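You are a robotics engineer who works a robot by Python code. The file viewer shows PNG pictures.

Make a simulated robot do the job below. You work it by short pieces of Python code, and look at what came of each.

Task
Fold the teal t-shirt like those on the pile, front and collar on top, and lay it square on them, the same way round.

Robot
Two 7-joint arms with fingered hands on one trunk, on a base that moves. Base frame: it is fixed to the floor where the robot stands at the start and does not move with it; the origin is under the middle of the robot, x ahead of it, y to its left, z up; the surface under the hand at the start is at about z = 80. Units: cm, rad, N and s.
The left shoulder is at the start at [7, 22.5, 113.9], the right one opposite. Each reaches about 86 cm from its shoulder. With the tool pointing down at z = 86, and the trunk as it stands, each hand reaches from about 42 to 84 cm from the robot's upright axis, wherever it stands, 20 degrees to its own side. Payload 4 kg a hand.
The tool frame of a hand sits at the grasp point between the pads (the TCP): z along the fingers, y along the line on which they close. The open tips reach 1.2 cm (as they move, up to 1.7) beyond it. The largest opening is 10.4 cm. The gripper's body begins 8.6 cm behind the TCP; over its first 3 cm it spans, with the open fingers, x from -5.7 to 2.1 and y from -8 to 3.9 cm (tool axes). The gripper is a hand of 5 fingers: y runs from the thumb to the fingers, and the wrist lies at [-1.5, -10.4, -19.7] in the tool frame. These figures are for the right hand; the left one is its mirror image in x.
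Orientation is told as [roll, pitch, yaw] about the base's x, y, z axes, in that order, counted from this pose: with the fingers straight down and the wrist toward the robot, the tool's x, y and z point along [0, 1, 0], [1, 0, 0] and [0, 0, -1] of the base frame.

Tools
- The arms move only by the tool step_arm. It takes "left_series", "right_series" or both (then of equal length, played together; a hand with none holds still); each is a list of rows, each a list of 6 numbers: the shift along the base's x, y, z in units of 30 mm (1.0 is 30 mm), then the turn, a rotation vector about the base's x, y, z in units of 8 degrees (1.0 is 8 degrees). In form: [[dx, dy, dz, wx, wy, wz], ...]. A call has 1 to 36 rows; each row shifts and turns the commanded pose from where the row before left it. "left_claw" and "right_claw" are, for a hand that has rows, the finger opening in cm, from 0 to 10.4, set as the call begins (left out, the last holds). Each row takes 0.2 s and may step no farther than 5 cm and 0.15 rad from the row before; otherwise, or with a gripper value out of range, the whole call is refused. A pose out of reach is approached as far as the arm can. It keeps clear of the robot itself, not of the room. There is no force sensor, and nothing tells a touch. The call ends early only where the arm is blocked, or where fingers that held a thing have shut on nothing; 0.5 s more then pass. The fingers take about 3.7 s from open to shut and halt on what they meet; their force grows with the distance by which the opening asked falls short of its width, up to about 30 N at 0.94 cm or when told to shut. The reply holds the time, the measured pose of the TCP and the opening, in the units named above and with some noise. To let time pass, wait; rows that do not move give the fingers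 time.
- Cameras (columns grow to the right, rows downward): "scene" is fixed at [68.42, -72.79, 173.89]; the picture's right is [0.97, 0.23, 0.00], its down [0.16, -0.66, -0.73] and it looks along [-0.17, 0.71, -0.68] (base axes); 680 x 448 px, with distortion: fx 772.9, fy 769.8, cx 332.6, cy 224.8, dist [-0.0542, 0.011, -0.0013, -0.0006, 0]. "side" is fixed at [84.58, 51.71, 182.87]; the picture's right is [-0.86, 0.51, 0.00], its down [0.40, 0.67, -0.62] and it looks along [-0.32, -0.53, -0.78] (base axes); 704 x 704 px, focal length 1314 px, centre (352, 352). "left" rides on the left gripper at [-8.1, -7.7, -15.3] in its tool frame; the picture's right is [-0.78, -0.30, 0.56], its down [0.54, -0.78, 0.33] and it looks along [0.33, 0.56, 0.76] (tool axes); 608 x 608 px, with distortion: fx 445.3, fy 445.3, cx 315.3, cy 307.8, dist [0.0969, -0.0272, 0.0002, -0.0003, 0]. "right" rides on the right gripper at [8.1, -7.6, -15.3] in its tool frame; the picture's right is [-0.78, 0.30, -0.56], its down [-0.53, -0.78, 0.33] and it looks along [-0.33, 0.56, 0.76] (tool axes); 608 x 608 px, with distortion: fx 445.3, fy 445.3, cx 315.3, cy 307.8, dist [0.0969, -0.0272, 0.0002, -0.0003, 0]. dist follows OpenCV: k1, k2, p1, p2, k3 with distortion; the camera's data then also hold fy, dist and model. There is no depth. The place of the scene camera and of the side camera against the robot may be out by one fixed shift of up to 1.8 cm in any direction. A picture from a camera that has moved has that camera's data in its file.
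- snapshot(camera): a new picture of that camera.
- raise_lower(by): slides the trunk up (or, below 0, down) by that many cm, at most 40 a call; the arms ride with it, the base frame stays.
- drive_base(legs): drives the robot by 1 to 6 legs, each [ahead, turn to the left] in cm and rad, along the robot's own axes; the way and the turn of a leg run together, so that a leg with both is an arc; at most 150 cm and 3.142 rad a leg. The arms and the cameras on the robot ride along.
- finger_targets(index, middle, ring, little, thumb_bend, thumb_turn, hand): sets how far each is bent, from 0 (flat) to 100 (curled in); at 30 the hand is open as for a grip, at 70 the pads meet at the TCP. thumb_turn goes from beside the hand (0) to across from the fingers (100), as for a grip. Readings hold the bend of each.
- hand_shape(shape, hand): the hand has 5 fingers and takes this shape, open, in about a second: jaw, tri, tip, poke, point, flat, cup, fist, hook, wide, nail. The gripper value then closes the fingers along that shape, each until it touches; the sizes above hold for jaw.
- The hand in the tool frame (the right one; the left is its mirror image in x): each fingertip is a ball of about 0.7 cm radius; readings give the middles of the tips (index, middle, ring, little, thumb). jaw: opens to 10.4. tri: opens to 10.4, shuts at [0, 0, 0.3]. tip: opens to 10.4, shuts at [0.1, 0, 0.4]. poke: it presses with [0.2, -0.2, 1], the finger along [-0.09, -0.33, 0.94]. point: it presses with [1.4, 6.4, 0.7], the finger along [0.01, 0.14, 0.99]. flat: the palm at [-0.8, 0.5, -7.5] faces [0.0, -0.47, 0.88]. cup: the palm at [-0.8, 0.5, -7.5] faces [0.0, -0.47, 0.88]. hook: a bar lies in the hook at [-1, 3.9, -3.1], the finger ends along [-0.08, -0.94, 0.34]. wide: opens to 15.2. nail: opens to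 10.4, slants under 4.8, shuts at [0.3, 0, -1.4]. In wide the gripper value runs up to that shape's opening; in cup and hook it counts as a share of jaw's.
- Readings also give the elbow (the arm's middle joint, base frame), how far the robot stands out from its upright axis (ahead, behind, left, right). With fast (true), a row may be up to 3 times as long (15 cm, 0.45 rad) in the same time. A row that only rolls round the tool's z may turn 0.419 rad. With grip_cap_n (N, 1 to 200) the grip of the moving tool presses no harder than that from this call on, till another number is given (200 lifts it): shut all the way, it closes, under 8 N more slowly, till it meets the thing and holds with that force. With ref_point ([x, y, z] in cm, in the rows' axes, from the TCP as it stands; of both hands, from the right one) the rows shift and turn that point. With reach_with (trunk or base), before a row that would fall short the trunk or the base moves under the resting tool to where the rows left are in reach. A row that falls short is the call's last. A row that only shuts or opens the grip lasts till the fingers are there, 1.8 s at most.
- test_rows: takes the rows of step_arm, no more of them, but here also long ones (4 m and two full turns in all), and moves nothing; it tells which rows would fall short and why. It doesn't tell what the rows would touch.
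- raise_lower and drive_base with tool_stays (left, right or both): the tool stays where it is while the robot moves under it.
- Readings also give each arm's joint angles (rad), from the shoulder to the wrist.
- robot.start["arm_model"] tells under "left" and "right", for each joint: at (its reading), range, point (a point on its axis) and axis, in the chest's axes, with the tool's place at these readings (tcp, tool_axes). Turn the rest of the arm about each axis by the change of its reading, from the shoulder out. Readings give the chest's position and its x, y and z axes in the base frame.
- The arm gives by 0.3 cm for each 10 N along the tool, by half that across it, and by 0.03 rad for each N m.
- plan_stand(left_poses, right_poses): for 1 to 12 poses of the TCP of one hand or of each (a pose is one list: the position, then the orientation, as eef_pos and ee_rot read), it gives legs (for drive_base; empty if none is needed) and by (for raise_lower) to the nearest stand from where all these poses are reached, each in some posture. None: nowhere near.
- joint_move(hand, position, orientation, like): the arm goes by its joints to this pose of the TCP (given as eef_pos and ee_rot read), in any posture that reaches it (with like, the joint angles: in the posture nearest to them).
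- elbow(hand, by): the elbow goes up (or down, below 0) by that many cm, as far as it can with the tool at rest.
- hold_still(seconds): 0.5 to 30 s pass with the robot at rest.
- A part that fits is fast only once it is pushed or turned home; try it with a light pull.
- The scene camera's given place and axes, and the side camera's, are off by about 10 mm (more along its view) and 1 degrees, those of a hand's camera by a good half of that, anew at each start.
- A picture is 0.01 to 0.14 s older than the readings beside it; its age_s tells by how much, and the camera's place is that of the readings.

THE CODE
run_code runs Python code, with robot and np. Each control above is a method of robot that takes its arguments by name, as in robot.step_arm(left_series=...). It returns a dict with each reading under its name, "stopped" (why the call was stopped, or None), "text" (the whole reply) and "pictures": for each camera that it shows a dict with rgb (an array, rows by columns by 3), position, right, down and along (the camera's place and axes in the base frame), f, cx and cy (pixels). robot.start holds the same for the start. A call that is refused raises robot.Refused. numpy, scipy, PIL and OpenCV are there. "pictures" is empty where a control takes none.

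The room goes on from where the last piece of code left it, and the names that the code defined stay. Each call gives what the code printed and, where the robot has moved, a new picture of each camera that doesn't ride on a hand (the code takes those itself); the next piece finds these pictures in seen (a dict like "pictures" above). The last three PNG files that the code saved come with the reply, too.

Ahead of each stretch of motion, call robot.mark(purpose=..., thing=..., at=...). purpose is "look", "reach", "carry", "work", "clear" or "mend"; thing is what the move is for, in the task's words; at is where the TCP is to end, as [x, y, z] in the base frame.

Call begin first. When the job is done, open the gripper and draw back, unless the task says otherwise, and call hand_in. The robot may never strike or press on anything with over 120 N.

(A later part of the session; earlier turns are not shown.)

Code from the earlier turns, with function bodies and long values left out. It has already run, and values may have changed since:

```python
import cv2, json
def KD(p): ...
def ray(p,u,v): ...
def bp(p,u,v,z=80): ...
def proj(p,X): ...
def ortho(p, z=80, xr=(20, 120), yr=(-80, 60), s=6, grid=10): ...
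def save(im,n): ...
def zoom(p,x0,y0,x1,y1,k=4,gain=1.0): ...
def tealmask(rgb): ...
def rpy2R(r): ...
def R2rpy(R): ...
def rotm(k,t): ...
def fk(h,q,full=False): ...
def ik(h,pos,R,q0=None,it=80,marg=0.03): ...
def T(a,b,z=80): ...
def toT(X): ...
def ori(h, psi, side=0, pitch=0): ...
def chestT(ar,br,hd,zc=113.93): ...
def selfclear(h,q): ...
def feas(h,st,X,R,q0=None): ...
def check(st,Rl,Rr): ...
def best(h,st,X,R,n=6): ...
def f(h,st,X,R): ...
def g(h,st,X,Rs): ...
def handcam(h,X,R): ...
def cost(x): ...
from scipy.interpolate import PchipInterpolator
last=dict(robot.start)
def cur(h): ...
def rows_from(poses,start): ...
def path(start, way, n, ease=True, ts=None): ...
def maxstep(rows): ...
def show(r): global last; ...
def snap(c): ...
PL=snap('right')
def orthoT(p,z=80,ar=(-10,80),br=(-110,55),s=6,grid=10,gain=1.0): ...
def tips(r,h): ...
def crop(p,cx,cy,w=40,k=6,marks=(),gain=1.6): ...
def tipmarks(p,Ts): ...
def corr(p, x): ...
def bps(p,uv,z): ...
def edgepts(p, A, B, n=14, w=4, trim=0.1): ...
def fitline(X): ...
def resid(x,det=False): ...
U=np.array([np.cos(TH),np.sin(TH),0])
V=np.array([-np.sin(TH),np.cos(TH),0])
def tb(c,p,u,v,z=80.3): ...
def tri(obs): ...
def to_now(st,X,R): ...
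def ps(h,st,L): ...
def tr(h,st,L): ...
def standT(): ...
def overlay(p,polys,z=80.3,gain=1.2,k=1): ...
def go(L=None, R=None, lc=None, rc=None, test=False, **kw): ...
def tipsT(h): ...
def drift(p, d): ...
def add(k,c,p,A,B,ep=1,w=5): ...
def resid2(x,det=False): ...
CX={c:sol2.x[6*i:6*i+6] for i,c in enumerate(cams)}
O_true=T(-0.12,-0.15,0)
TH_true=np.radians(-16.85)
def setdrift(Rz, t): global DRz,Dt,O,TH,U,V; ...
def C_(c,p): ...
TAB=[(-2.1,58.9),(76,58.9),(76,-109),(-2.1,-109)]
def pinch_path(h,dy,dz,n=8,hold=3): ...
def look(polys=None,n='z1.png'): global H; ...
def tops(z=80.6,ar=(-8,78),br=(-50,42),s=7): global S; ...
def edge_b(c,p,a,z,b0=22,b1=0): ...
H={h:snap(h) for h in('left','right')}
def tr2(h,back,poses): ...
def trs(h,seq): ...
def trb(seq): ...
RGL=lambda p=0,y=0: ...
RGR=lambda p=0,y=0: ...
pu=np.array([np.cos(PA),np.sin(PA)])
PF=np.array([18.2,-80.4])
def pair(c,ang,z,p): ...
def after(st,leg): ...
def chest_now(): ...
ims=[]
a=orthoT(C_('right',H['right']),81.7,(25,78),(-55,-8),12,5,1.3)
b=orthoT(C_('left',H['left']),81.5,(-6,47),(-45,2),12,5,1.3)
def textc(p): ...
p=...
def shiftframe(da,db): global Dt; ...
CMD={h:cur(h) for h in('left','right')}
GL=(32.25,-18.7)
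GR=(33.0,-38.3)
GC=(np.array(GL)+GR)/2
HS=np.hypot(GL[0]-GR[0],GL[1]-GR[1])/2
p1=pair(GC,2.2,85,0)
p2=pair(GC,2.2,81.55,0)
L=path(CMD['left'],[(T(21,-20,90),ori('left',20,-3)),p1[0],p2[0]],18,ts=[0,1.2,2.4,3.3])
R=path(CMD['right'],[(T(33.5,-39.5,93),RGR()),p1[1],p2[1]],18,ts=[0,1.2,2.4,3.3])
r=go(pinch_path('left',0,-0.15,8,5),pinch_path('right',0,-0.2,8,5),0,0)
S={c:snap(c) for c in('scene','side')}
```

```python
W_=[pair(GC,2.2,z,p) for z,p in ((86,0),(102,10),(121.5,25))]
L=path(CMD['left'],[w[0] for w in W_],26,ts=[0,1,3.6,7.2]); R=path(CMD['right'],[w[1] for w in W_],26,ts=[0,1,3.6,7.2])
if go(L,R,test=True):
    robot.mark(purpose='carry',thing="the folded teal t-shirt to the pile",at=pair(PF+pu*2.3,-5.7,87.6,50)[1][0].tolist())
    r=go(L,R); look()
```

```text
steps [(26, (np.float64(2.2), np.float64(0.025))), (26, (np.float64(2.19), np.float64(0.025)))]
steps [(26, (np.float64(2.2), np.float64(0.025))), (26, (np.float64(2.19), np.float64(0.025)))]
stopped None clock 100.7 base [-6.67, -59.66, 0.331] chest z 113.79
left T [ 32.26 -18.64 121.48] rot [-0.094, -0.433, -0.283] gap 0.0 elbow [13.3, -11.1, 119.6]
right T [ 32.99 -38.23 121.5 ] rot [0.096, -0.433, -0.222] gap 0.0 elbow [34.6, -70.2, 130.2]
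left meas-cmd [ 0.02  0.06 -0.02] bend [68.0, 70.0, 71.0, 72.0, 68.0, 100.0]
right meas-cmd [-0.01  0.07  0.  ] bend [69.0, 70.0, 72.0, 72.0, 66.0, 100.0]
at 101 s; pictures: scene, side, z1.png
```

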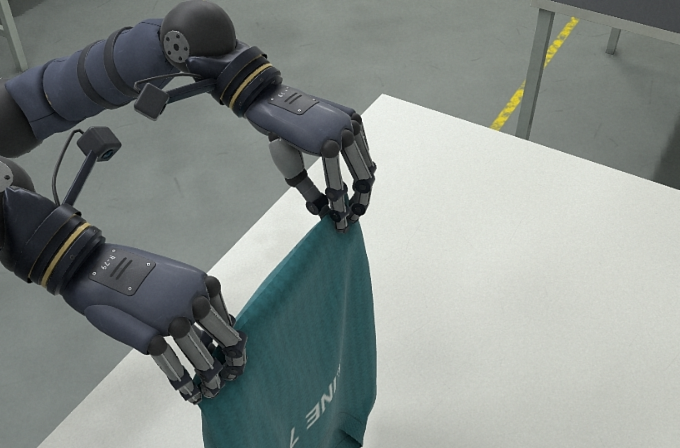

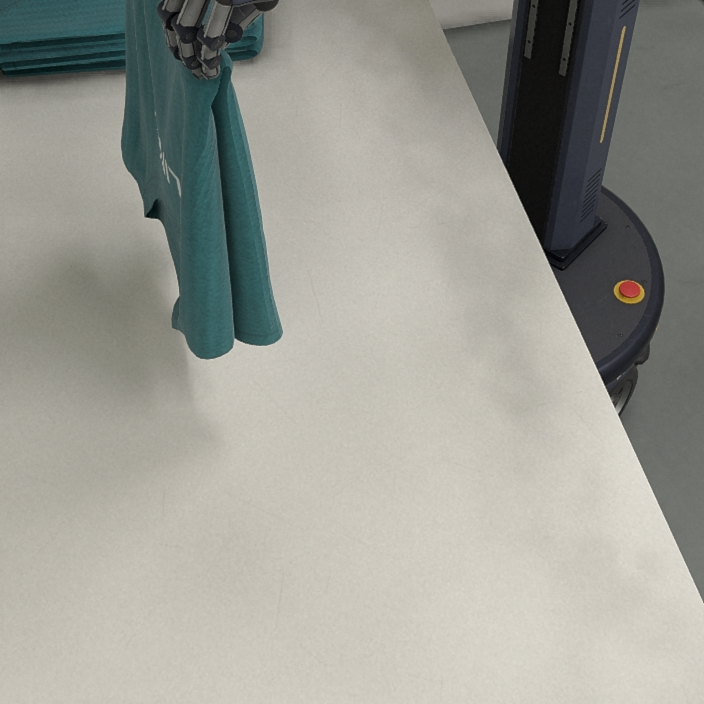

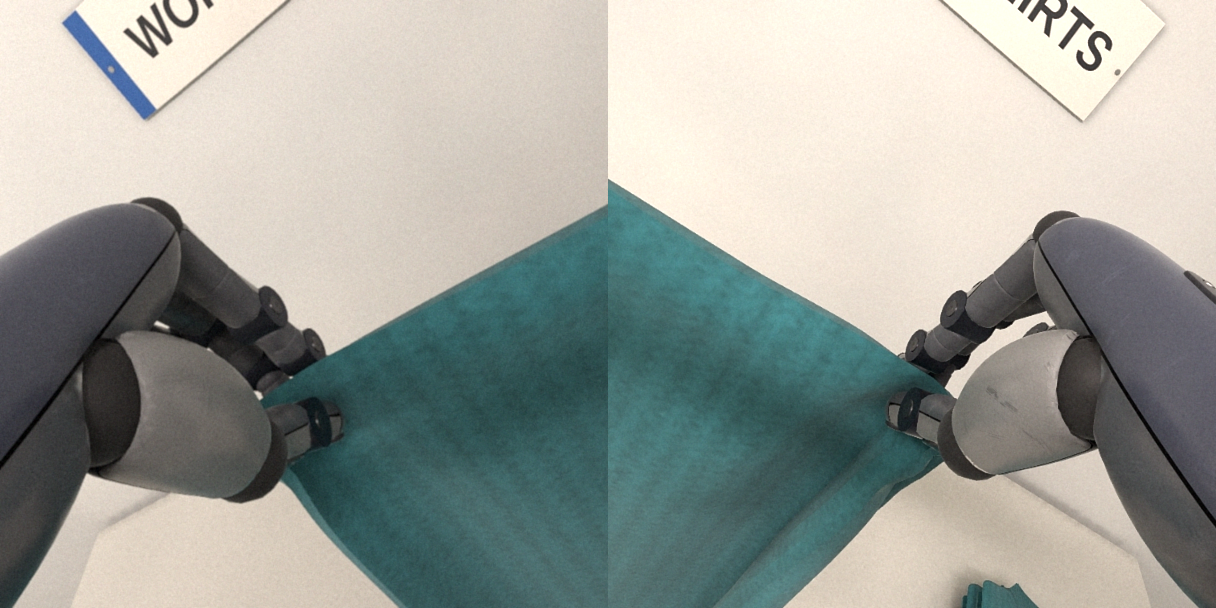

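```python
S={c:snap(c) for c in('scene','side')}
p=C_('side',S['side'])
def onb(p,u,v,b):
    C,d=ray(p,u,v); t=(b-toT(C)[1])/(d@V); return toT(C+t*d).round(1)
for nm,u,v,bs in [('Lcollar',173,326,(-20,-22)),('Rcollar',146,216,(-34,-36)),('Lshoulder',210,358,(-15,-17)),('Lhem',260,345,(-15,-17)),('Rshoulder',124,160,(-40,-42))]:
    print(nm,[onb(p,u,v,b).tolist() for b in bs])
save(zoom(S['side'],90,0,330,380,3,1.6),'z1.png')
s=standT(); sp=tuple(s); print(s)
def ride(st1,st2,X,R):
    C1,R1=chestT(*st1); C2,R2=chestT(*st2); M=R2@R1.T; return C2+M@(X-C1),M@R
for leg in ((-10,-40),(-11,-42)):
    s2=after(sp,leg); print(np.round(s2,1),[toT(ride(sp,s2,*CMD[h])[0]).round(1) for h in CMD])
    seq2=[(s2,*pair(PF+pu*d,-5.7,z,p)) for d,z,p in ((39,121,30),(36,118,32),(20,103,42),(8,92,50),(2.3,87.5,50),(-3,89,50))]
    print(leg,trb(seq2))
```

```text
Lcollar [[37.4, -20.0, 89.2], [37.3, -22.0, 86.9]]
Rcollar [[37.8, -34.0, 89.6], [37.8, -36.0, 87.6]]
Lshoulder [[34.8, -15.0, 89.9], [34.7, -17.0, 87.4]]
Lhem [[30.3, -15.0, 90.4], [30.0, -17.0, 87.9]]
Rshoulder [[38.9, -40.0, 91.8], [38.9, -42.0, 89.9]]
[-17.28714966 -73.53129167  35.3895305 ]
[-26.7 -76.1  -4.6] [array([ 46.5, -66. , 121.5]), array([ 34.4, -81.5, 121.5])]
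(-10, -40) every row is in reach
[-27.7 -76.2  -6.6] [array([ 45.8, -68.6, 121.5]), array([ 33.2, -83.7, 121.5])]
(-11, -42) every row is in reach
at 101 s; pictures: scene, side, z1.png
```

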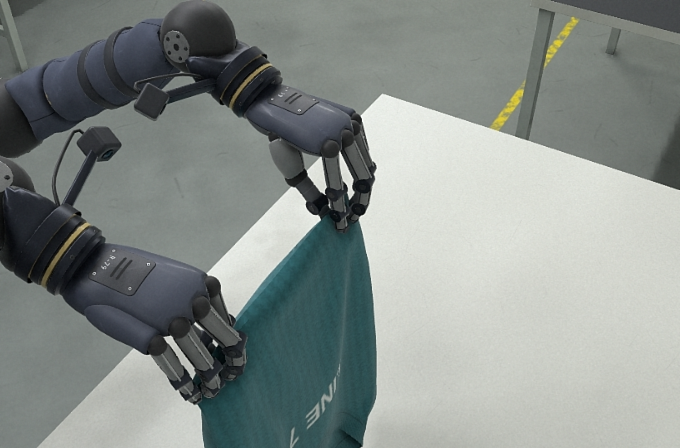

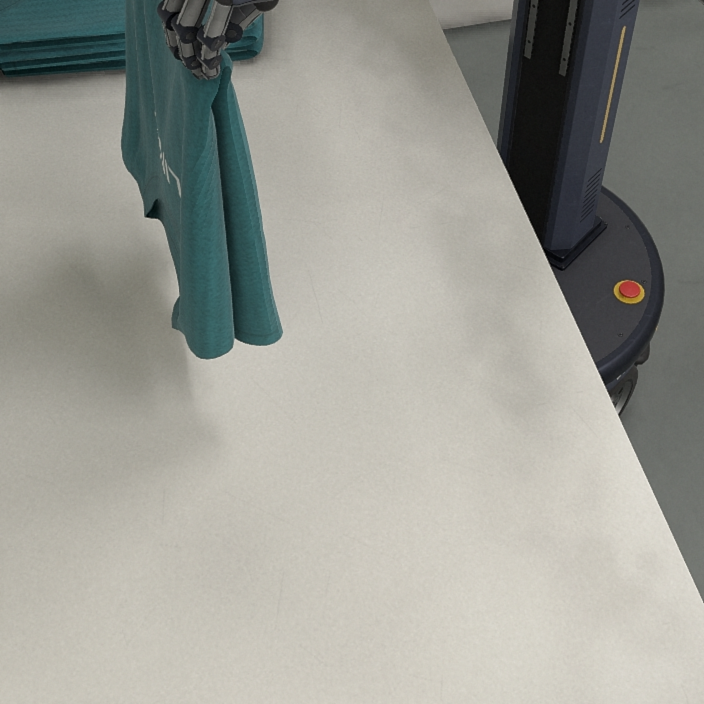

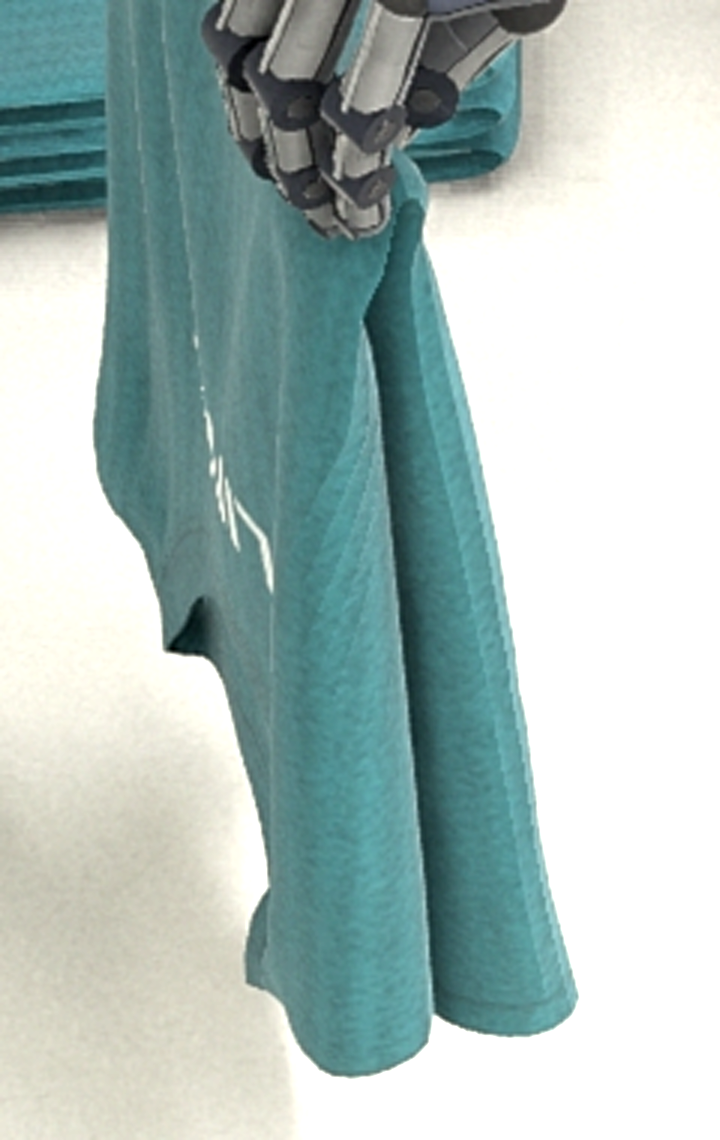

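```python
Hpre=dict(H); Cpre={h:C_(h,H[h]) for h in H}
print('corner FR',tb('right',H['right'],530,557,80),'old',tb('right',PL,271,57,80),'FL',tb('left',H['left'],99,536,80))
r=robot.drive_base(legs=[[-10.5,float(np.radians(-41))]]); show(r); print(standT(),r['text'][-40:])
look([TAB])
```

```text
corner FR [  74.6 -111.5   80. ] old [  73.9 -111.3   80. ] FL [75.1 58.1 80. ]
stopped None clock 104.1 base [-16.82, -59.51, -0.395] chest z 113.79
left T [ 46.28 -67.97 121.44] rot [-0.094, -0.435, -1.005] gap 0.0 elbow [30.3, -36.2, 119.5]
right T [ 33.91 -83.13 121.5 ] rot [0.094, -0.433, -0.944] gap 0.0 elbow [7.0, -94.69, 130.2]
[-27.06536688 -76.25736359  -6.20720543] 0.9237, -0.0005], [0.0008, 0.0002, 1.0]]
at 105 s; pictures: scene, side, z1.png
```

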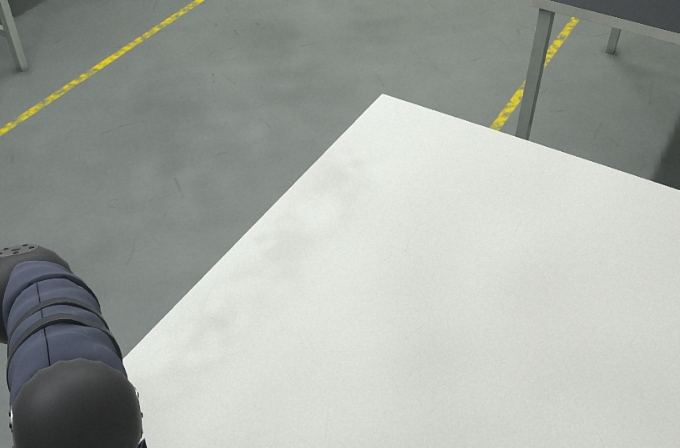

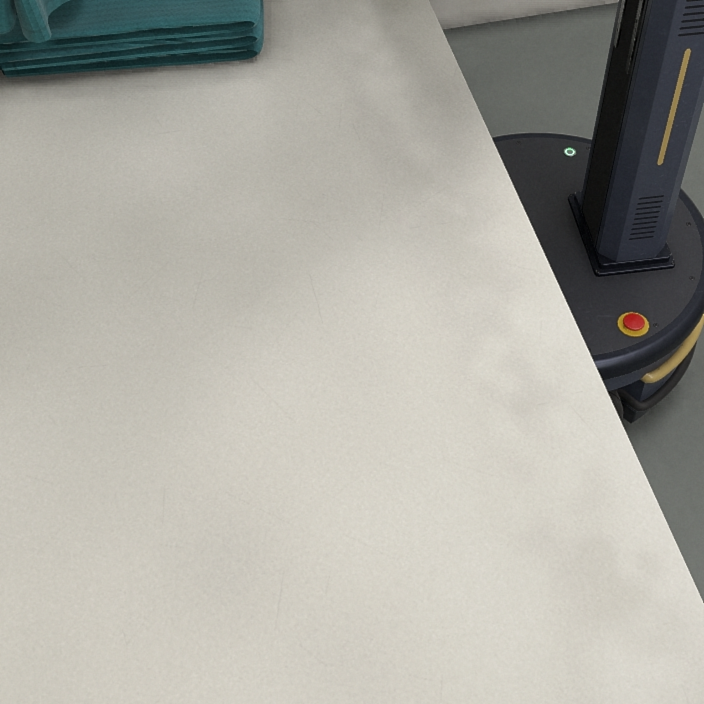

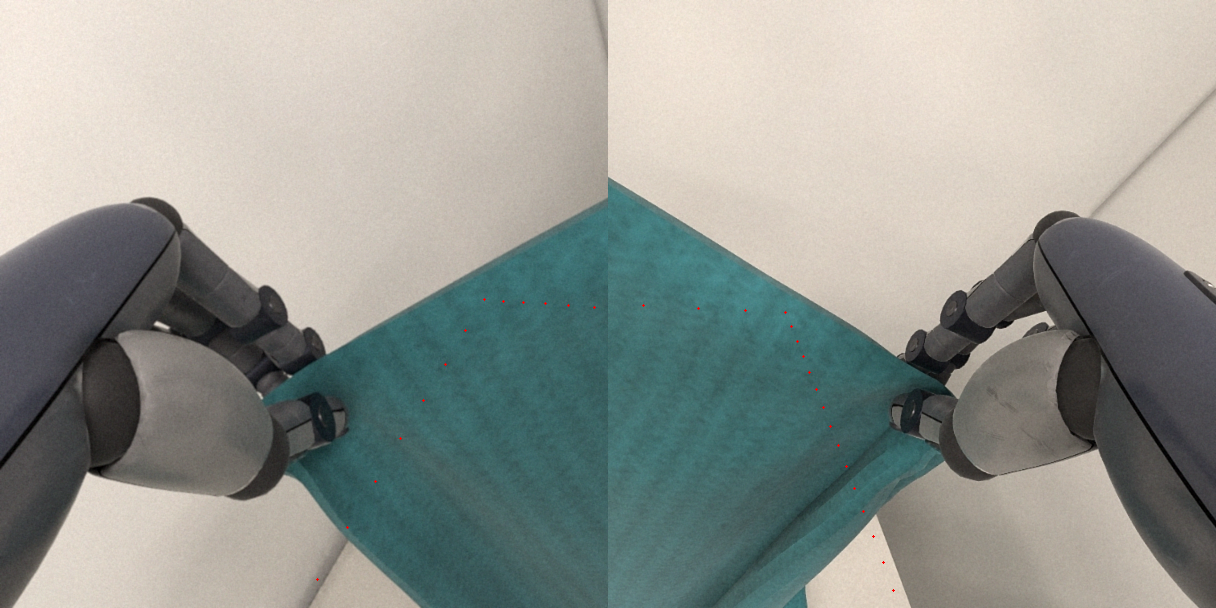

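```python
def epts(c,p,A,B,z=80,w=5):
    uv=edgepts(p,np.array(A,float),np.array(B,float),n=6,w=w); return np.array([toT(x)[:2] for x in bps(C_(c,p),uv,z)]).round(2)
print('right edge now',epts('right',H['right'],(269,515),(302,606)).tolist())
print('right edge pre',epts('right',Hpre['right'],(531,560),(536,606)).tolist())
print('far edge now',epts('left',H['left'],(349,545),(311,606)).tolist())
print('far edge pre',epts('right',Hpre['right'],(395,478),(525,553)).tolist())
print('pile right edge now',tb('right',H['right'],197,590,85),tb('right',H['right'],199,605,85))
save(np.hstack([zoom(H['left'],250,488,430,608,3,1.1),zoom(H['right'],160,488,340,608,3,1.1)]),'z1.png')
# the same edge in the first look, true frame of that time
pp=corr(PL,CX['right']); uv=edgepts(PL,np.array((273,62.)),np.array((318,255.)),n=5,w=4)
Ut=np.array([np.cos(TH_true),np.sin(TH_true),0]); Vt=np.array([-Ut[1],Ut[0],0])
def toTrue(X): return np.array([(X-O_true)@Ut,(X-O_true)@Vt])
print('right edge first',[toTrue(x).round(2).tolist() for x in bps(pp,uv,80)])
uv=edgepts(PL,np.array((145,2.)),np.array((268,56.)),n=5,w=4); print('far edge first',[toTrue(x).round(2).tolist() for x in bps(pp,uv,80)])
m=tealmask(PL['rgb']); cs,_=cv2.findContours(m,cv2.RETR_EXTERNAL,cv2.CHAIN_APPROX_NONE); k=max(cs,key=cv2.contourArea)
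print([toTrue(x).round(1).tolist() for x in bps(pp,cv2.approxPolyDP(k,1.0,True)[:,0],84.8)])
print('top left edge',[toTrue(x).round(1).tolist() for x in bps(pp,[(149.5,156),(160,200),(176,270),(190,350),(196.5,385)],84.8)])
```

```text
right edge now [[38.09, -110.93], [36.33, -110.93], [34.57, -110.9], [32.8, -110.84], [31.04, -110.81], [29.27, -110.79]]
right edge pre [[72.96, -110.96], [71.67, -110.82], [70.41, -110.77], [69.18, -110.78], [67.97, -110.86], [66.57, -110.54]]
far edge now [[75.1, -64.59], [75.17, -63.3], [75.16, -62.01], [75.18, -60.72], [75.28, -59.43], [75.21, -58.16]]
far edge pre [[74.59, -81.92], [74.5, -86.91], [74.37, -91.85], [74.26, -96.78], [74.3, -101.8], [74.18, -106.68]]
pile right edge now [ 33.9 -95.7  85. ] [ 32.6 -95.5  85. ]
right edge first [[70.6, -111.11], [62.79, -110.97], [54.97, -110.94], [47.09, -110.83], [39.19, -110.8]]
far edge first [[75.66, -84.52], [75.63, -90.25], [75.53, -95.92], [75.55, -101.69], [75.47, -107.37]]
[[54.2, -75.8], [53.2, -74.8], [52.9, -74.1], [53.4, -73.2], [52.4, -72.1], [52.2, -70.8], [51.6, -70.0], [51.5, -68.8], [51.2, -68.1], [50.1, -67.6], [49.5, -67.0], [48.3, -66.5], [42.8, -65.9], [40.8, -65.5], [40.2, -65.6], [38.7, -65.3], [38.6, -65.2], [37.3, -65.1], [33.8, -64.5], [31.7, -64.4], [29.3, -63.9], [26.1, -63.7], [22.8, -63.2], [22.3, -63.3], [21.5, -64.0], [20.6, -66.0], [18.8, -75.3], [17.3, -90.6], [17.3, -92.2], [17.7, -93.3], [19.7, -94.2], [27.9, -94.6], [30.6, -95.5], [34.6, -95.7], [37.8, -96.7], [45.0, -97.7], [48.8, -97.5], [49.4, -96.6], [50.7, -92.4], [52.7, -90.1], [52.1, -88.4], [51.9, -84.8], [52.0, -82.8], [52.8, -79.0]]
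top left edge [[51.5, -70.3], [46.0, -69.9], [36.9, -69.2], [26.5, -67.9], [22.0, -67.4]]
at 105 s; pictures: z1.png
```

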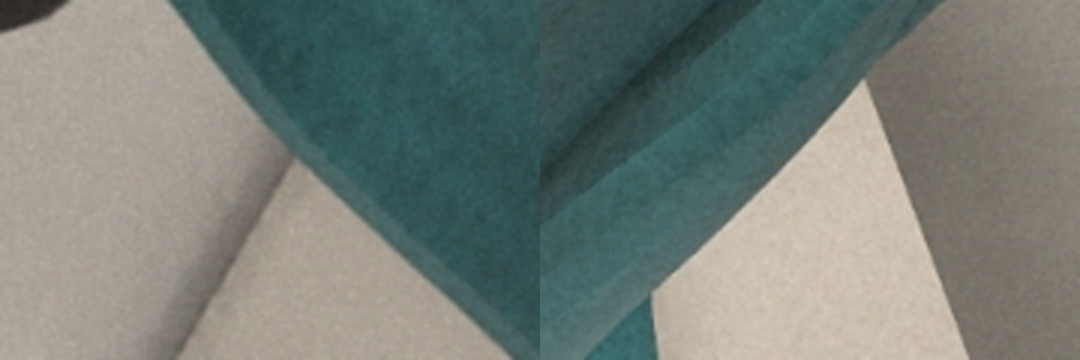

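```python
shiftframe(-0.3,0.0)
PA=np.radians(-5.8); pu=np.array([np.cos(PA),np.sin(PA)]); pv=np.array([-np.sin(PA),np.cos(PA)]); PF=np.array([18.1,-80.3])
CMD={h:cur(h) for h in('left','right')}
cL,cR=toT(CMD['left'][0]),toT(CMD['right'][0]); c0=(cL+cR)[:2]/2; dv=(cL-cR)[:2]; ang0=np.degrees(np.arctan2(-dv[0],dv[1])); print(c0,ang0,np.linalg.norm(dv),2*HS)
def pairpath(keys,n,ts=None,ease=True):
    K=np.array(keys,float)
    if ts is None: ts=np.r_[0,np.cumsum(np.linalg.norm(np.diff(K[:,[0,1,3]],axis=0),axis=1)+1e-3)]
    ts=np.array(ts,float)/ts[-1]; s_=np.arange(1,n+1)/n
    if ease: s_=np.clip(0.3*s_+0.7*(1-np.cos(np.pi*s_))/2,0,1)
    Q=PchipInterpolator(ts,K)(s_); W=[pair(q[:2],q[2],q[3],q[4]) for q in Q]
    return [w[0] for w in W],[w[1] for w in W]
def pk(d,z,p,e=0): c=PF+pu*d+pv*e; return [c[0],c[1],np.degrees(PA),z,p]
mid=pk(34,121.5,29,1.5); mid[2]=-15
L,R=pairpath([[c0[0],c0[1],ang0,121.5,25],mid,pk(40,120.8,31),pk(40,118.3,32)],20,ts=[0,5,8.2,10])
if go(L,R,test=True):
    r=go(L,R); look([TAB]); S={c:snap(c) for c in('scene','side')}; save(zoom(S['side'],0,0,300,110,4,1.6),'z2.png')
```

```text
[ 40.39967176 -75.54721616] -39.2191994691623 19.562824438204217 19.614344240886563
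steps [(20, (np.float64(1.32), np.float64(0.053))), (20, (np.float64(2.2), np.float64(0.052)))]
steps [(20, (np.float64(1.32), np.float64(0.053))), (20, (np.float64(2.2), np.float64(0.052)))]
stopped None clock 111.8 base [-16.82, -59.51, -0.395] chest z 113.74
left T [ 58.83 -74.58 118.43] rot [-0.105, -0.555, -0.409] gap 0.0 elbow [29.4, -49.2, 121.1]
right T [ 56.85 -94.1  118.31] rot [0.106, -0.555, -0.375] gap 0.0 elbow [9.1, -98.1, 121.5]
left meas-cmd [-0.05  0.01  0.13] bend [67.0, 70.0, 71.0, 72.0, 68.0, 100.0]
right meas-cmd [-0.05 -0.    0.01] bend [69.0, 70.0, 72.0, 72.0, 67.0, 100.0]
at 113 s; pictures: scene, side, z1.png, z2.png
```

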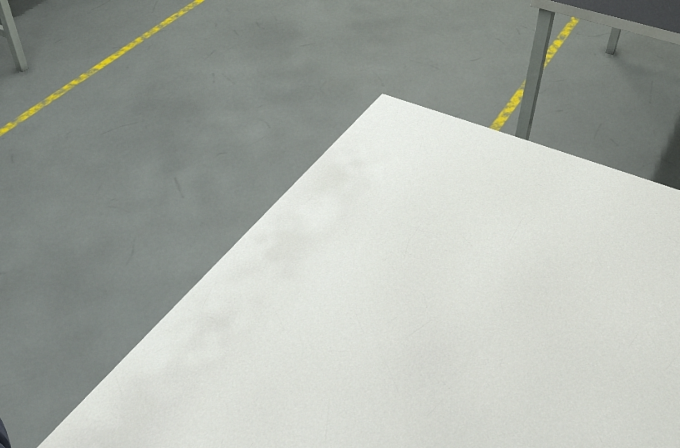

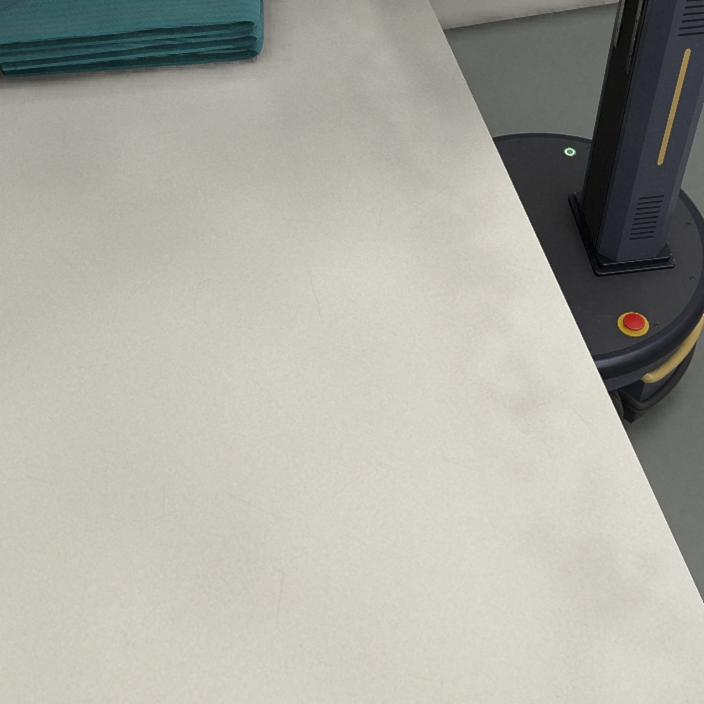

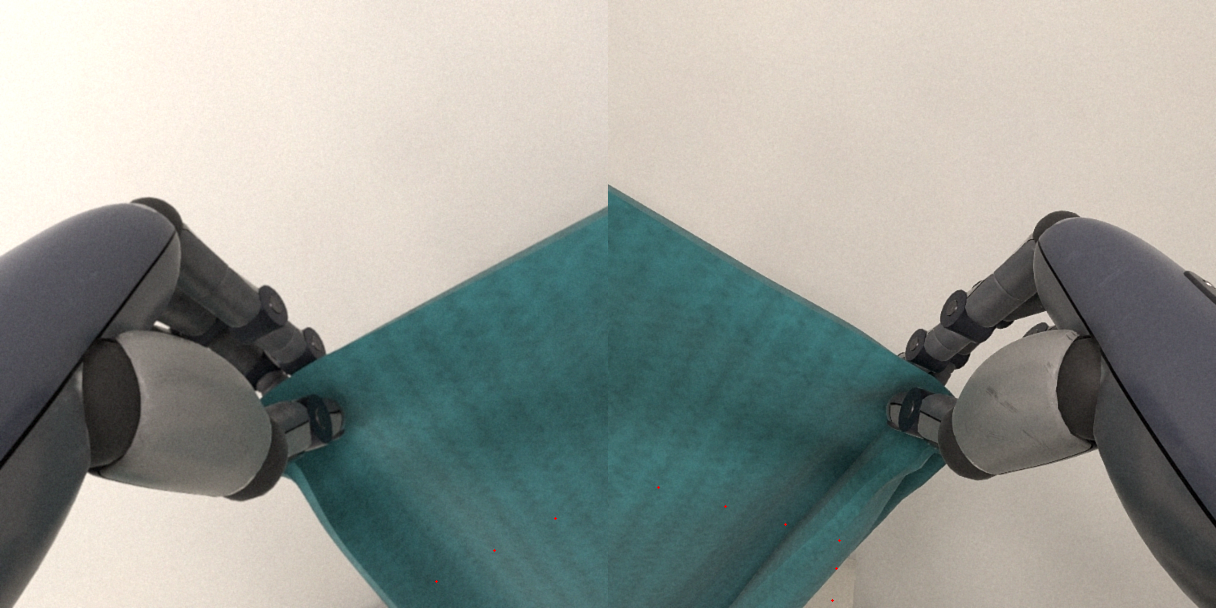

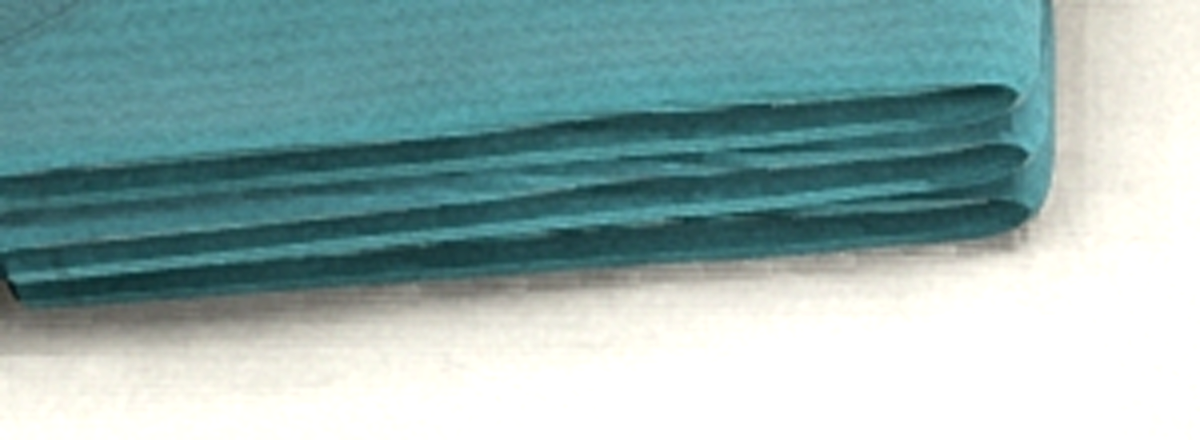

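```python
L,R=pairpath([pk(40,118.3,32),pk(36.5,115.2,33),pk(29,110.5,37),pk(20,103.3,42),pk(11,95.5,47)],24)
if go(L,R,test=True):
    r=go(L,R); look([TAB]); S={c:snap(c) for c in('scene','side')}; save(zoom(S['side'],0,0,300,110,4,1.6),'z2.png')
```

```text
steps [(24, (np.float64(2.16), np.float64(0.017))), (24, (np.float64(2.16), np.float64(0.017)))]
steps [(24, (np.float64(2.16), np.float64(0.017))), (24, (np.float64(2.16), np.float64(0.017)))]
stopped None clock 118.8 base [-16.82, -59.51, -0.395] chest z 113.76
left T [ 29.95 -71.69  95.57] rot [-0.129, -0.815, -0.368] gap 0.0 elbow [28.2, -30.1, 106.1]
right T [ 27.99 -91.21  95.59] rot [0.134, -0.817, -0.421] gap 0.0 elbow [-3.61, -111.4, 107.5]
left meas-cmd [-0.09 -0.03  0.07] bend [67.0, 70.0, 71.0, 72.0, 68.0, 100.0]
right meas-cmd [-0.07 -0.04  0.09] bend [69.0, 70.0, 72.0, 72.0, 67.0, 100.0]
at 119 s; pictures: scene, side, z1.png, z2.png
```

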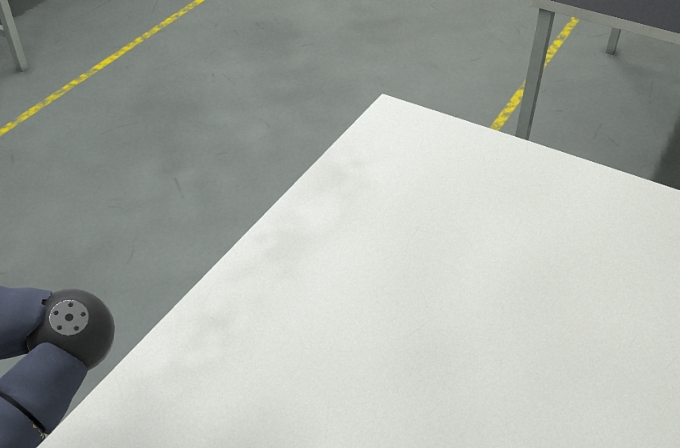

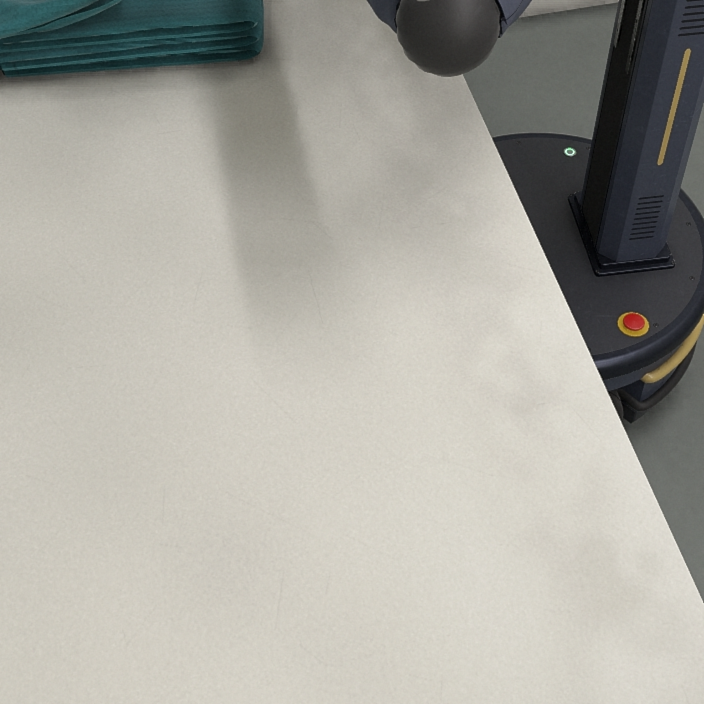

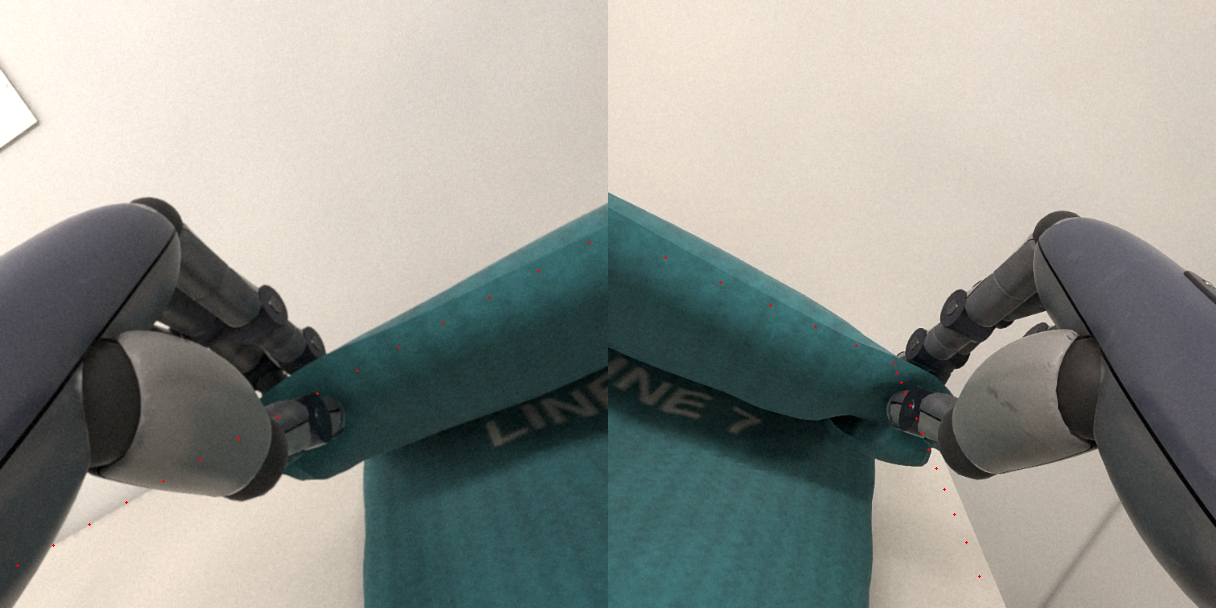

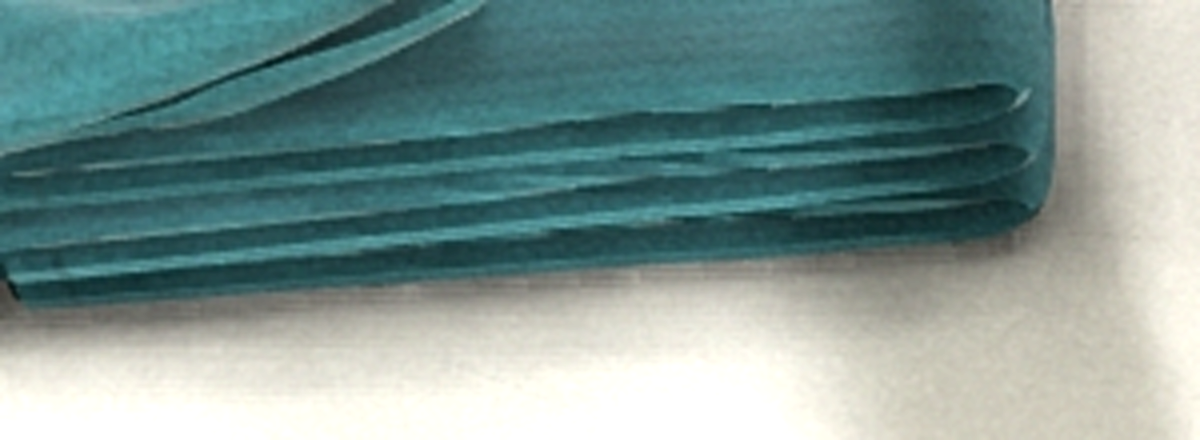

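```python
a=orthoT(C_('left',H['left']),84.8,(15,50),(-102,-62),12,5,2.0); b=orthoT(C_('right',H['right']),84.8,(15,50),(-102,-62),12,5,2.0)
# first look, moved into the present frame
q=corr(PL,CX['right']); q['position']=DRz.T@(q['position']-Dt)
for k in('right','down','along'): q[k]=DRz.T@q[k]
c=orthoT(q,84.8,(15,50),(-102,-62),12,5,1.4)
save(np.hstack([a,b,c]),'z1.png')
print(epts('left',H['left'],(364,470),(364,606),84.0).tolist()); print(epts('right',H['right'],(266,470),(262,606),84.3).tolist())
print(epts('right',H['right'],(340,480),(396,606),80).tolist())
```

```text
[[42.77, -68.03], [40.97, -67.95], [39.15, -67.91], [37.36, -67.82], [35.65, -67.59], [33.9, -67.43]]
[[37.9, -97.07], [36.12, -96.66], [34.36, -96.3], [32.65, -96.11], [30.91, -95.88], [29.13, -95.45]]
[[48.24, -111.19], [45.93, -111.16], [43.62, -111.12], [41.32, -111.09], [39.0, -111.02], [36.73, -111.03]]
at 119 s; pictures: z1.png
```

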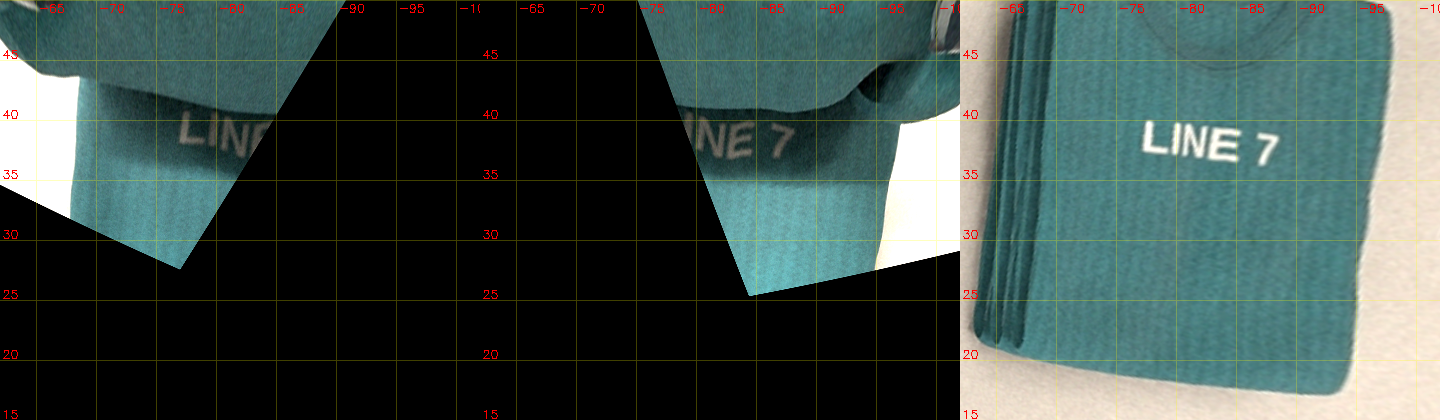

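```python
L,R=pairpath([pk(11,95.5,47),pk(6,90.9,51),pk(2.8,87.9,53)],10)
if go(L,R,test=True):
    r=go(L,R); look(); S={c:snap(c) for c in('scene','side')}; save(zoom(S['side'],0,0,340,110,4,1.6),'z2.png')
    for h in('left','right'): print(tipsT(h))
```

```text
steps [(10, (np.float64(1.54), np.float64(0.015))), (10, (np.float64(1.54), np.float64(0.015)))]
steps [(10, (np.float64(1.54), np.float64(0.015))), (10, (np.float64(1.54), np.float64(0.015)))]
stopped None clock 121.6 base [-16.81, -59.51, -0.395] chest z 113.79
left T [ 21.84 -70.83  88.08] rot [-0.148, -0.916, -0.346] gap 0.0 elbow [25.6, -29.6, 99.6]
right T [ 19.82 -90.34  88.07] rot [0.155, -0.92, -0.443] gap 0.0 elbow [-4.8, -109.7, 100.8]
left meas-cmd [-0.03 -0.01  0.18] bend [67.0, 69.0, 71.0, 72.0, 68.0, 100.0]
right meas-cmd [-0.08 -0.    0.17] bend [69.0, 70.0, 71.0, 72.0, 67.0, 100.0]
[[ 22.52 -71.51  88.31]
 [ 22.87 -69.6   88.13]
 [ 22.55 -68.1   87.91]
 [ 21.73 -66.58  88.51]
 [ 21.38 -70.98  86.99]]
[[ 20.44 -89.77  88.22]
 [ 20.49 -91.17  88.06]
 [ 19.77 -93.11  87.92]
 [ 18.75 -94.67  88.53]
 [ 19.29 -90.09  86.86]]
at 122 s; pictures: scene, side, z1.png, z2.png
```

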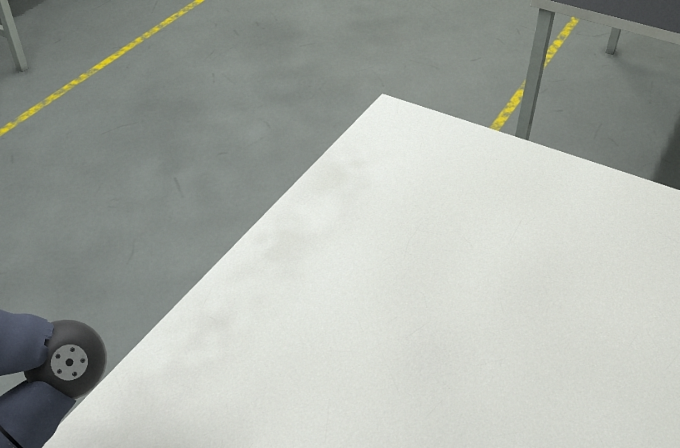

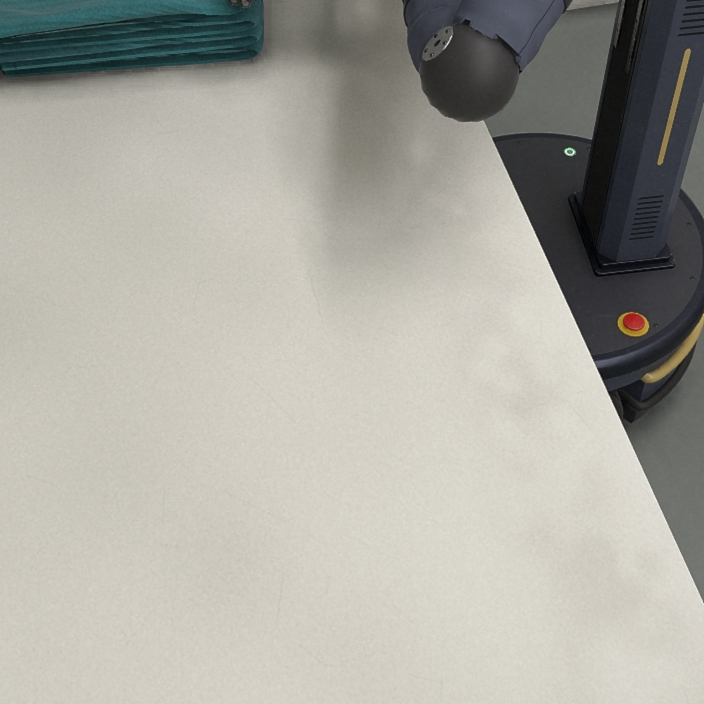

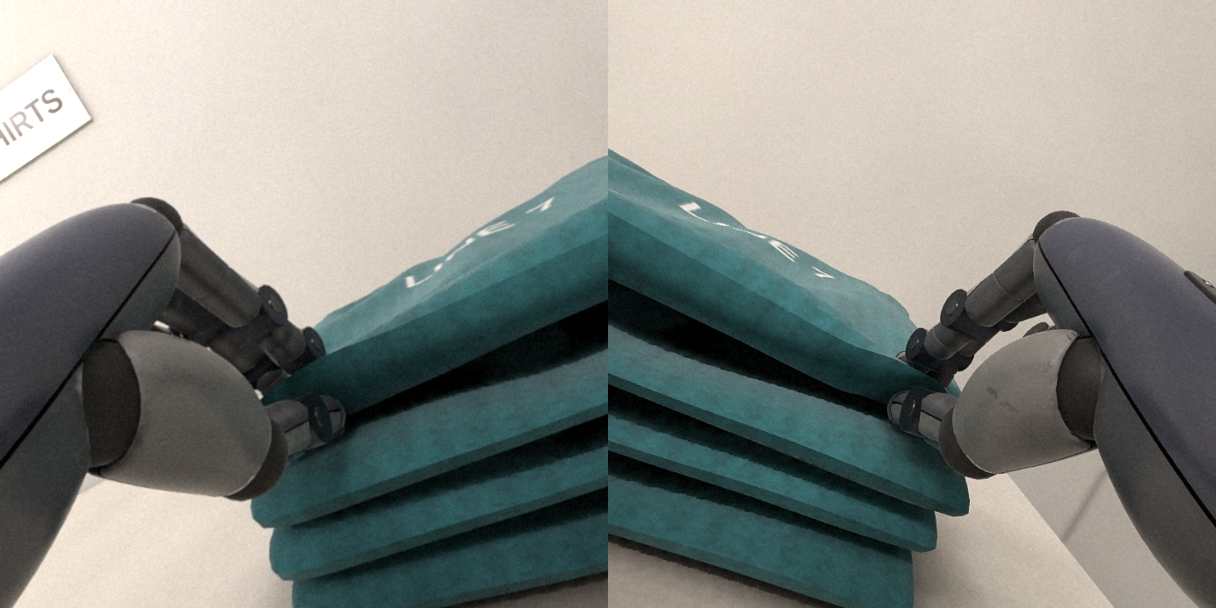

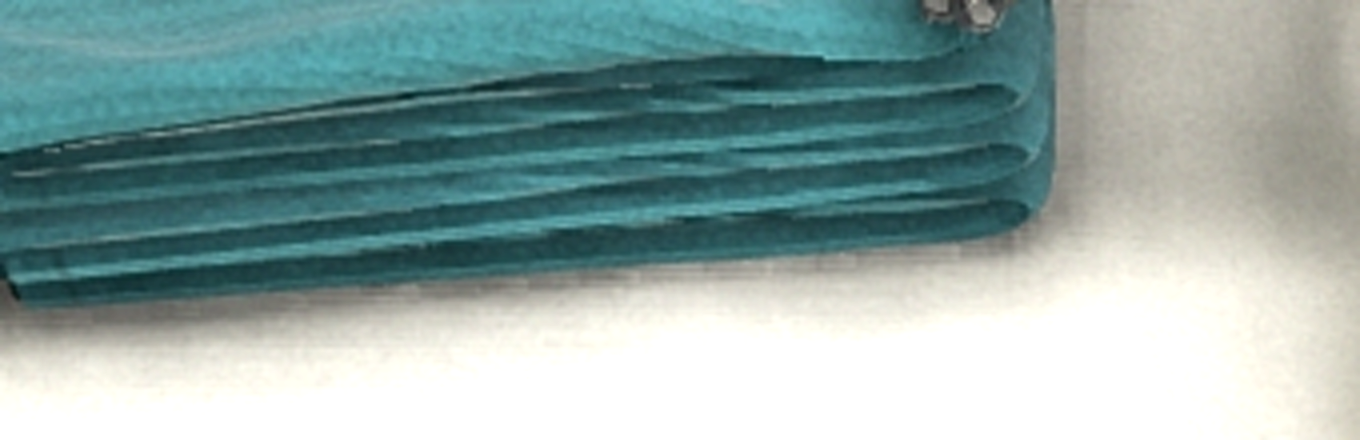

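```python
def dpile(x): x=np.array(x)[:2]-PF; return np.array([x@pu,x@pv]).round(1)
for z in (84.0,84.5):
    print(z,dpile(tb('left',H['left'],262,524,z)),dpile(tb('left',H['left'],450,425,z)),dpile(tb('right',H['right'],358,512,z)),dpile(tb('right',H['right'],150,425,z)))
L,R=pairpath([pk(2.8,87.9,53),pk(2.3,88.0,53),pk(-0.5,88.2,53),pk(-3.5,90,50),pk(-3,97,36),pk(2,106,15)],26,ts=[0,1.3,2.6,3.6,5,7],ease=False)
print(go(L,R,test=True))
```

```text
84.0 [ 2.9 14.7] [4.2 5.9] [  1.9 -14.3] [ 1.9 -4.6]
84.5 [ 1.8 14. ] [3.  5.7] [  0.8 -13.6] [ 0.8 -4.5]
steps [(26, (np.float64(1.56), np.float64(0.055))), (26, (np.float64(1.56), np.float64(0.055)))]
left hand would fall short: row 15, 16, 17, 18, 19, 20, 21, 22, 23, 24, 25, 26 (row 15: joint 4 at its end (1 is at the shoulder); short by 1.0 cm and 0.035 rad; another posture of the arm reaches the last pose; with reach_with the robot looks for a place from which the rows are in reach)
right hand would fall short: row 15, 16, 17, 18, 19, 20, 21, 22, 23, 24, 25, 26 (row 15: joint 4 at its end (1 is at the shoulder); short by 0.5 cm and 0.017 rad; another posture of the arm reaches the last pose; with reach_with the robot looks for a place from which the rows are in reach)
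left fingertips at the last pose, as now bent (base frame): [[30.9, -68.6, 105.8], [31.8, -66.9, 105.6], [32.0, -65.4, 
False
at 122 s; pictures: scene, side
```

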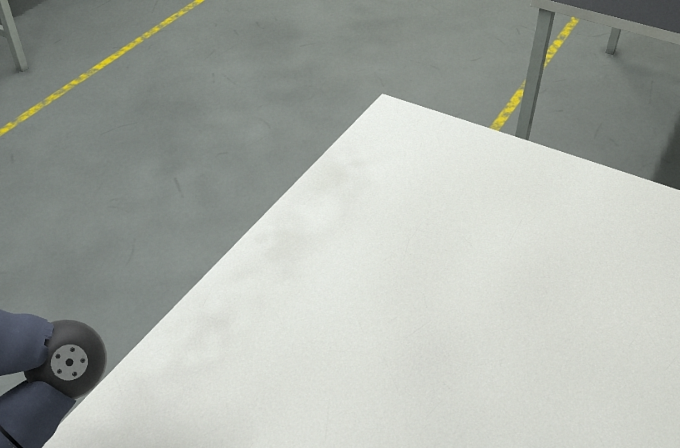

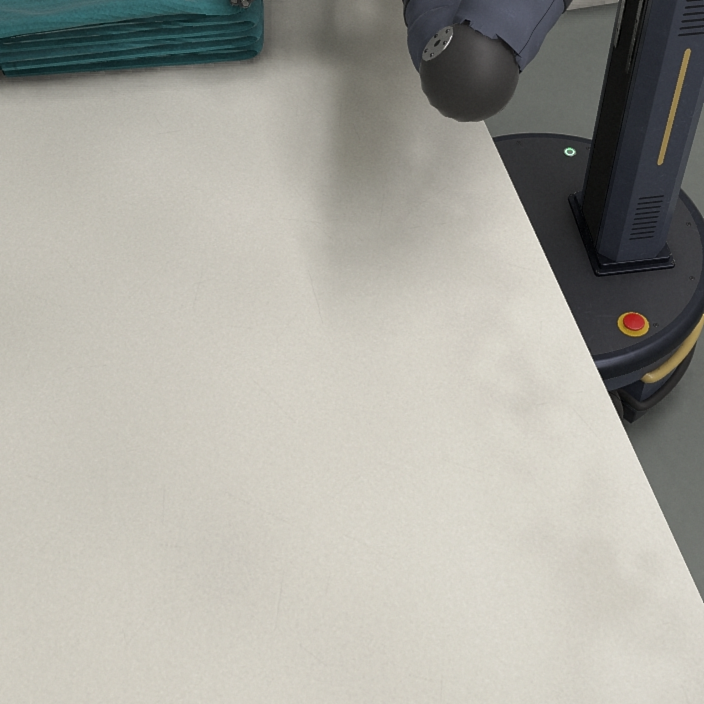

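```python
def wide(keys,n,ts):
    K=np.array(keys,float); ts=np.array(ts,float)/ts[-1]; Q=PchipInterpolator(ts,K)(np.arange(1,n+1)/n); L=[];R=[]
    for d,z,p,e in Q:
        l,r_=pair(PF+pu*d,np.degrees(PA),z,p); off=(pv[0]*U+pv[1]*V)*e
        L.append((l[0]+off,l[1])); R.append((r_[0]-off,r_[1]))
    return L,R
for e in (0,2,4):
    L,R=wide([(2.8,87.9,53,0),(2.3,88.0,53,0),(-0.3,88.15,53,0),(-2.3,89.2,50,e*.3),(-1,93.5,38,1+e*.7),(3,103,17,3+e),(4.5,111,2,3+e),(4.6,112,0,3+e)],27,[0,1.3,2.6,3.5,4.7,6.3,7.8,8.4])
    ok=go(L,R,test=True)
    if ok: break
if ok:
    robot.mark(purpose='clear',thing="the folded teal t-shirt on the pile",at=R[-1][0].tolist())
    r=go(L,R,3.2,3.2); look(); S={c:snap(c) for c in('scene','side')}; save(zoom(S['side'],0,0,340,110,4,1.6),'z2.png')
    save(np.hstack([orthoT(C_(h,H[h]),87,(10,62),(-105,-58),13,5,1.4) for h in H]),'z3.png')
```

```text
steps [(27, (np.float64(2.24), np.float64(0.076))), (27, (np.float64(2.24), np.float64(0.076)))]
left hand would fall short: row 14, 15, 16, 17, 18, 19, 20, 21, 22, 23, 24, 25, 26, 27 (row 14: joint 4 at its end (1 is at the shoulder); short by 1.2 cm and 0.052 rad; another posture of the arm reaches the last pose; with reach_with the robot looks for a place from which the rows are in reach)
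right hand would fall short: row 14, 15, 16, 17, 18, 19, 20, 21, 22, 23, 24, 25, 26 (row 14: joint 4 at its end (1 is at the shoulder); short by 0.6 cm and 0.035 rad; another posture of the arm reaches the last pose; with reach_with the robot looks for a place from which the rows are in reach)
left fingertips at the last pose, as now bent (base frame): [[34.3, -66.8, 111.7], [35.2, -65.0, 111.5], [3
steps [(27, (np.float64(2.27), np.float64(0.076))), (27, (np.float64(2.27), np.float64(0.076)))]
left hand would fall short: row 14, 15, 16, 17, 18, 19, 20, 21, 22, 23, 24, 25, 26, 27 (row 14: joint 4 at its end (1 is at the shoulder); short by 1.6 cm and 0.07 rad; another posture of the arm reaches the last pose; with reach_with the robot looks for a place from which the rows are in reach)
right hand would fall short: row 14, 15, 16, 17, 18, 19, 20, 21, 22, 23, 24, 25, 26 (row 14: joint 4 at its end (1 is at the shoulder); short by 1.1 cm and 0.052 rad; another posture of the arm reaches the last pose; with reach_with the robot looks for a place from which the rows are in reach)
left fingertips at the last pose, as now bent (base frame): [[35.1, -65.0, 111.7], [36.0, -63.2, 111.5], [36
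steps [(27, (np.float64(2.32), np.float64(0.076))), (27, (np.float64(2.32), np.float64(0.076)))]
left hand would fall short: row 13, 14, 15, 16, 17, 18, 19, 20, 21, 22, 23, 24, 25, 26, 27 (row 13: joint 4 at its end (1 is at the shoulder); short by 0.5 cm and 0.017 rad; another posture of the arm reaches the last pose; with reach_with the robot looks for a place from which the rows are in reach)
right hand would fall short: row 14, 15, 16, 17, 18, 19, 20, 21, 22, 23, 24, 25, 26, 27 (row 14: joint 4 at its end (1 is at the shoulder); short by 1.5 cm and 0.052 rad; another posture of the arm reaches the last pose; with reach_with the robot looks for a place from which the rows are in reach)
left fingertips at the last pose, as now bent (base frame): [[35.8, -63.1, 111.7], [36.7, -61.3, 11
at 122 s; pictures: scene, side
```

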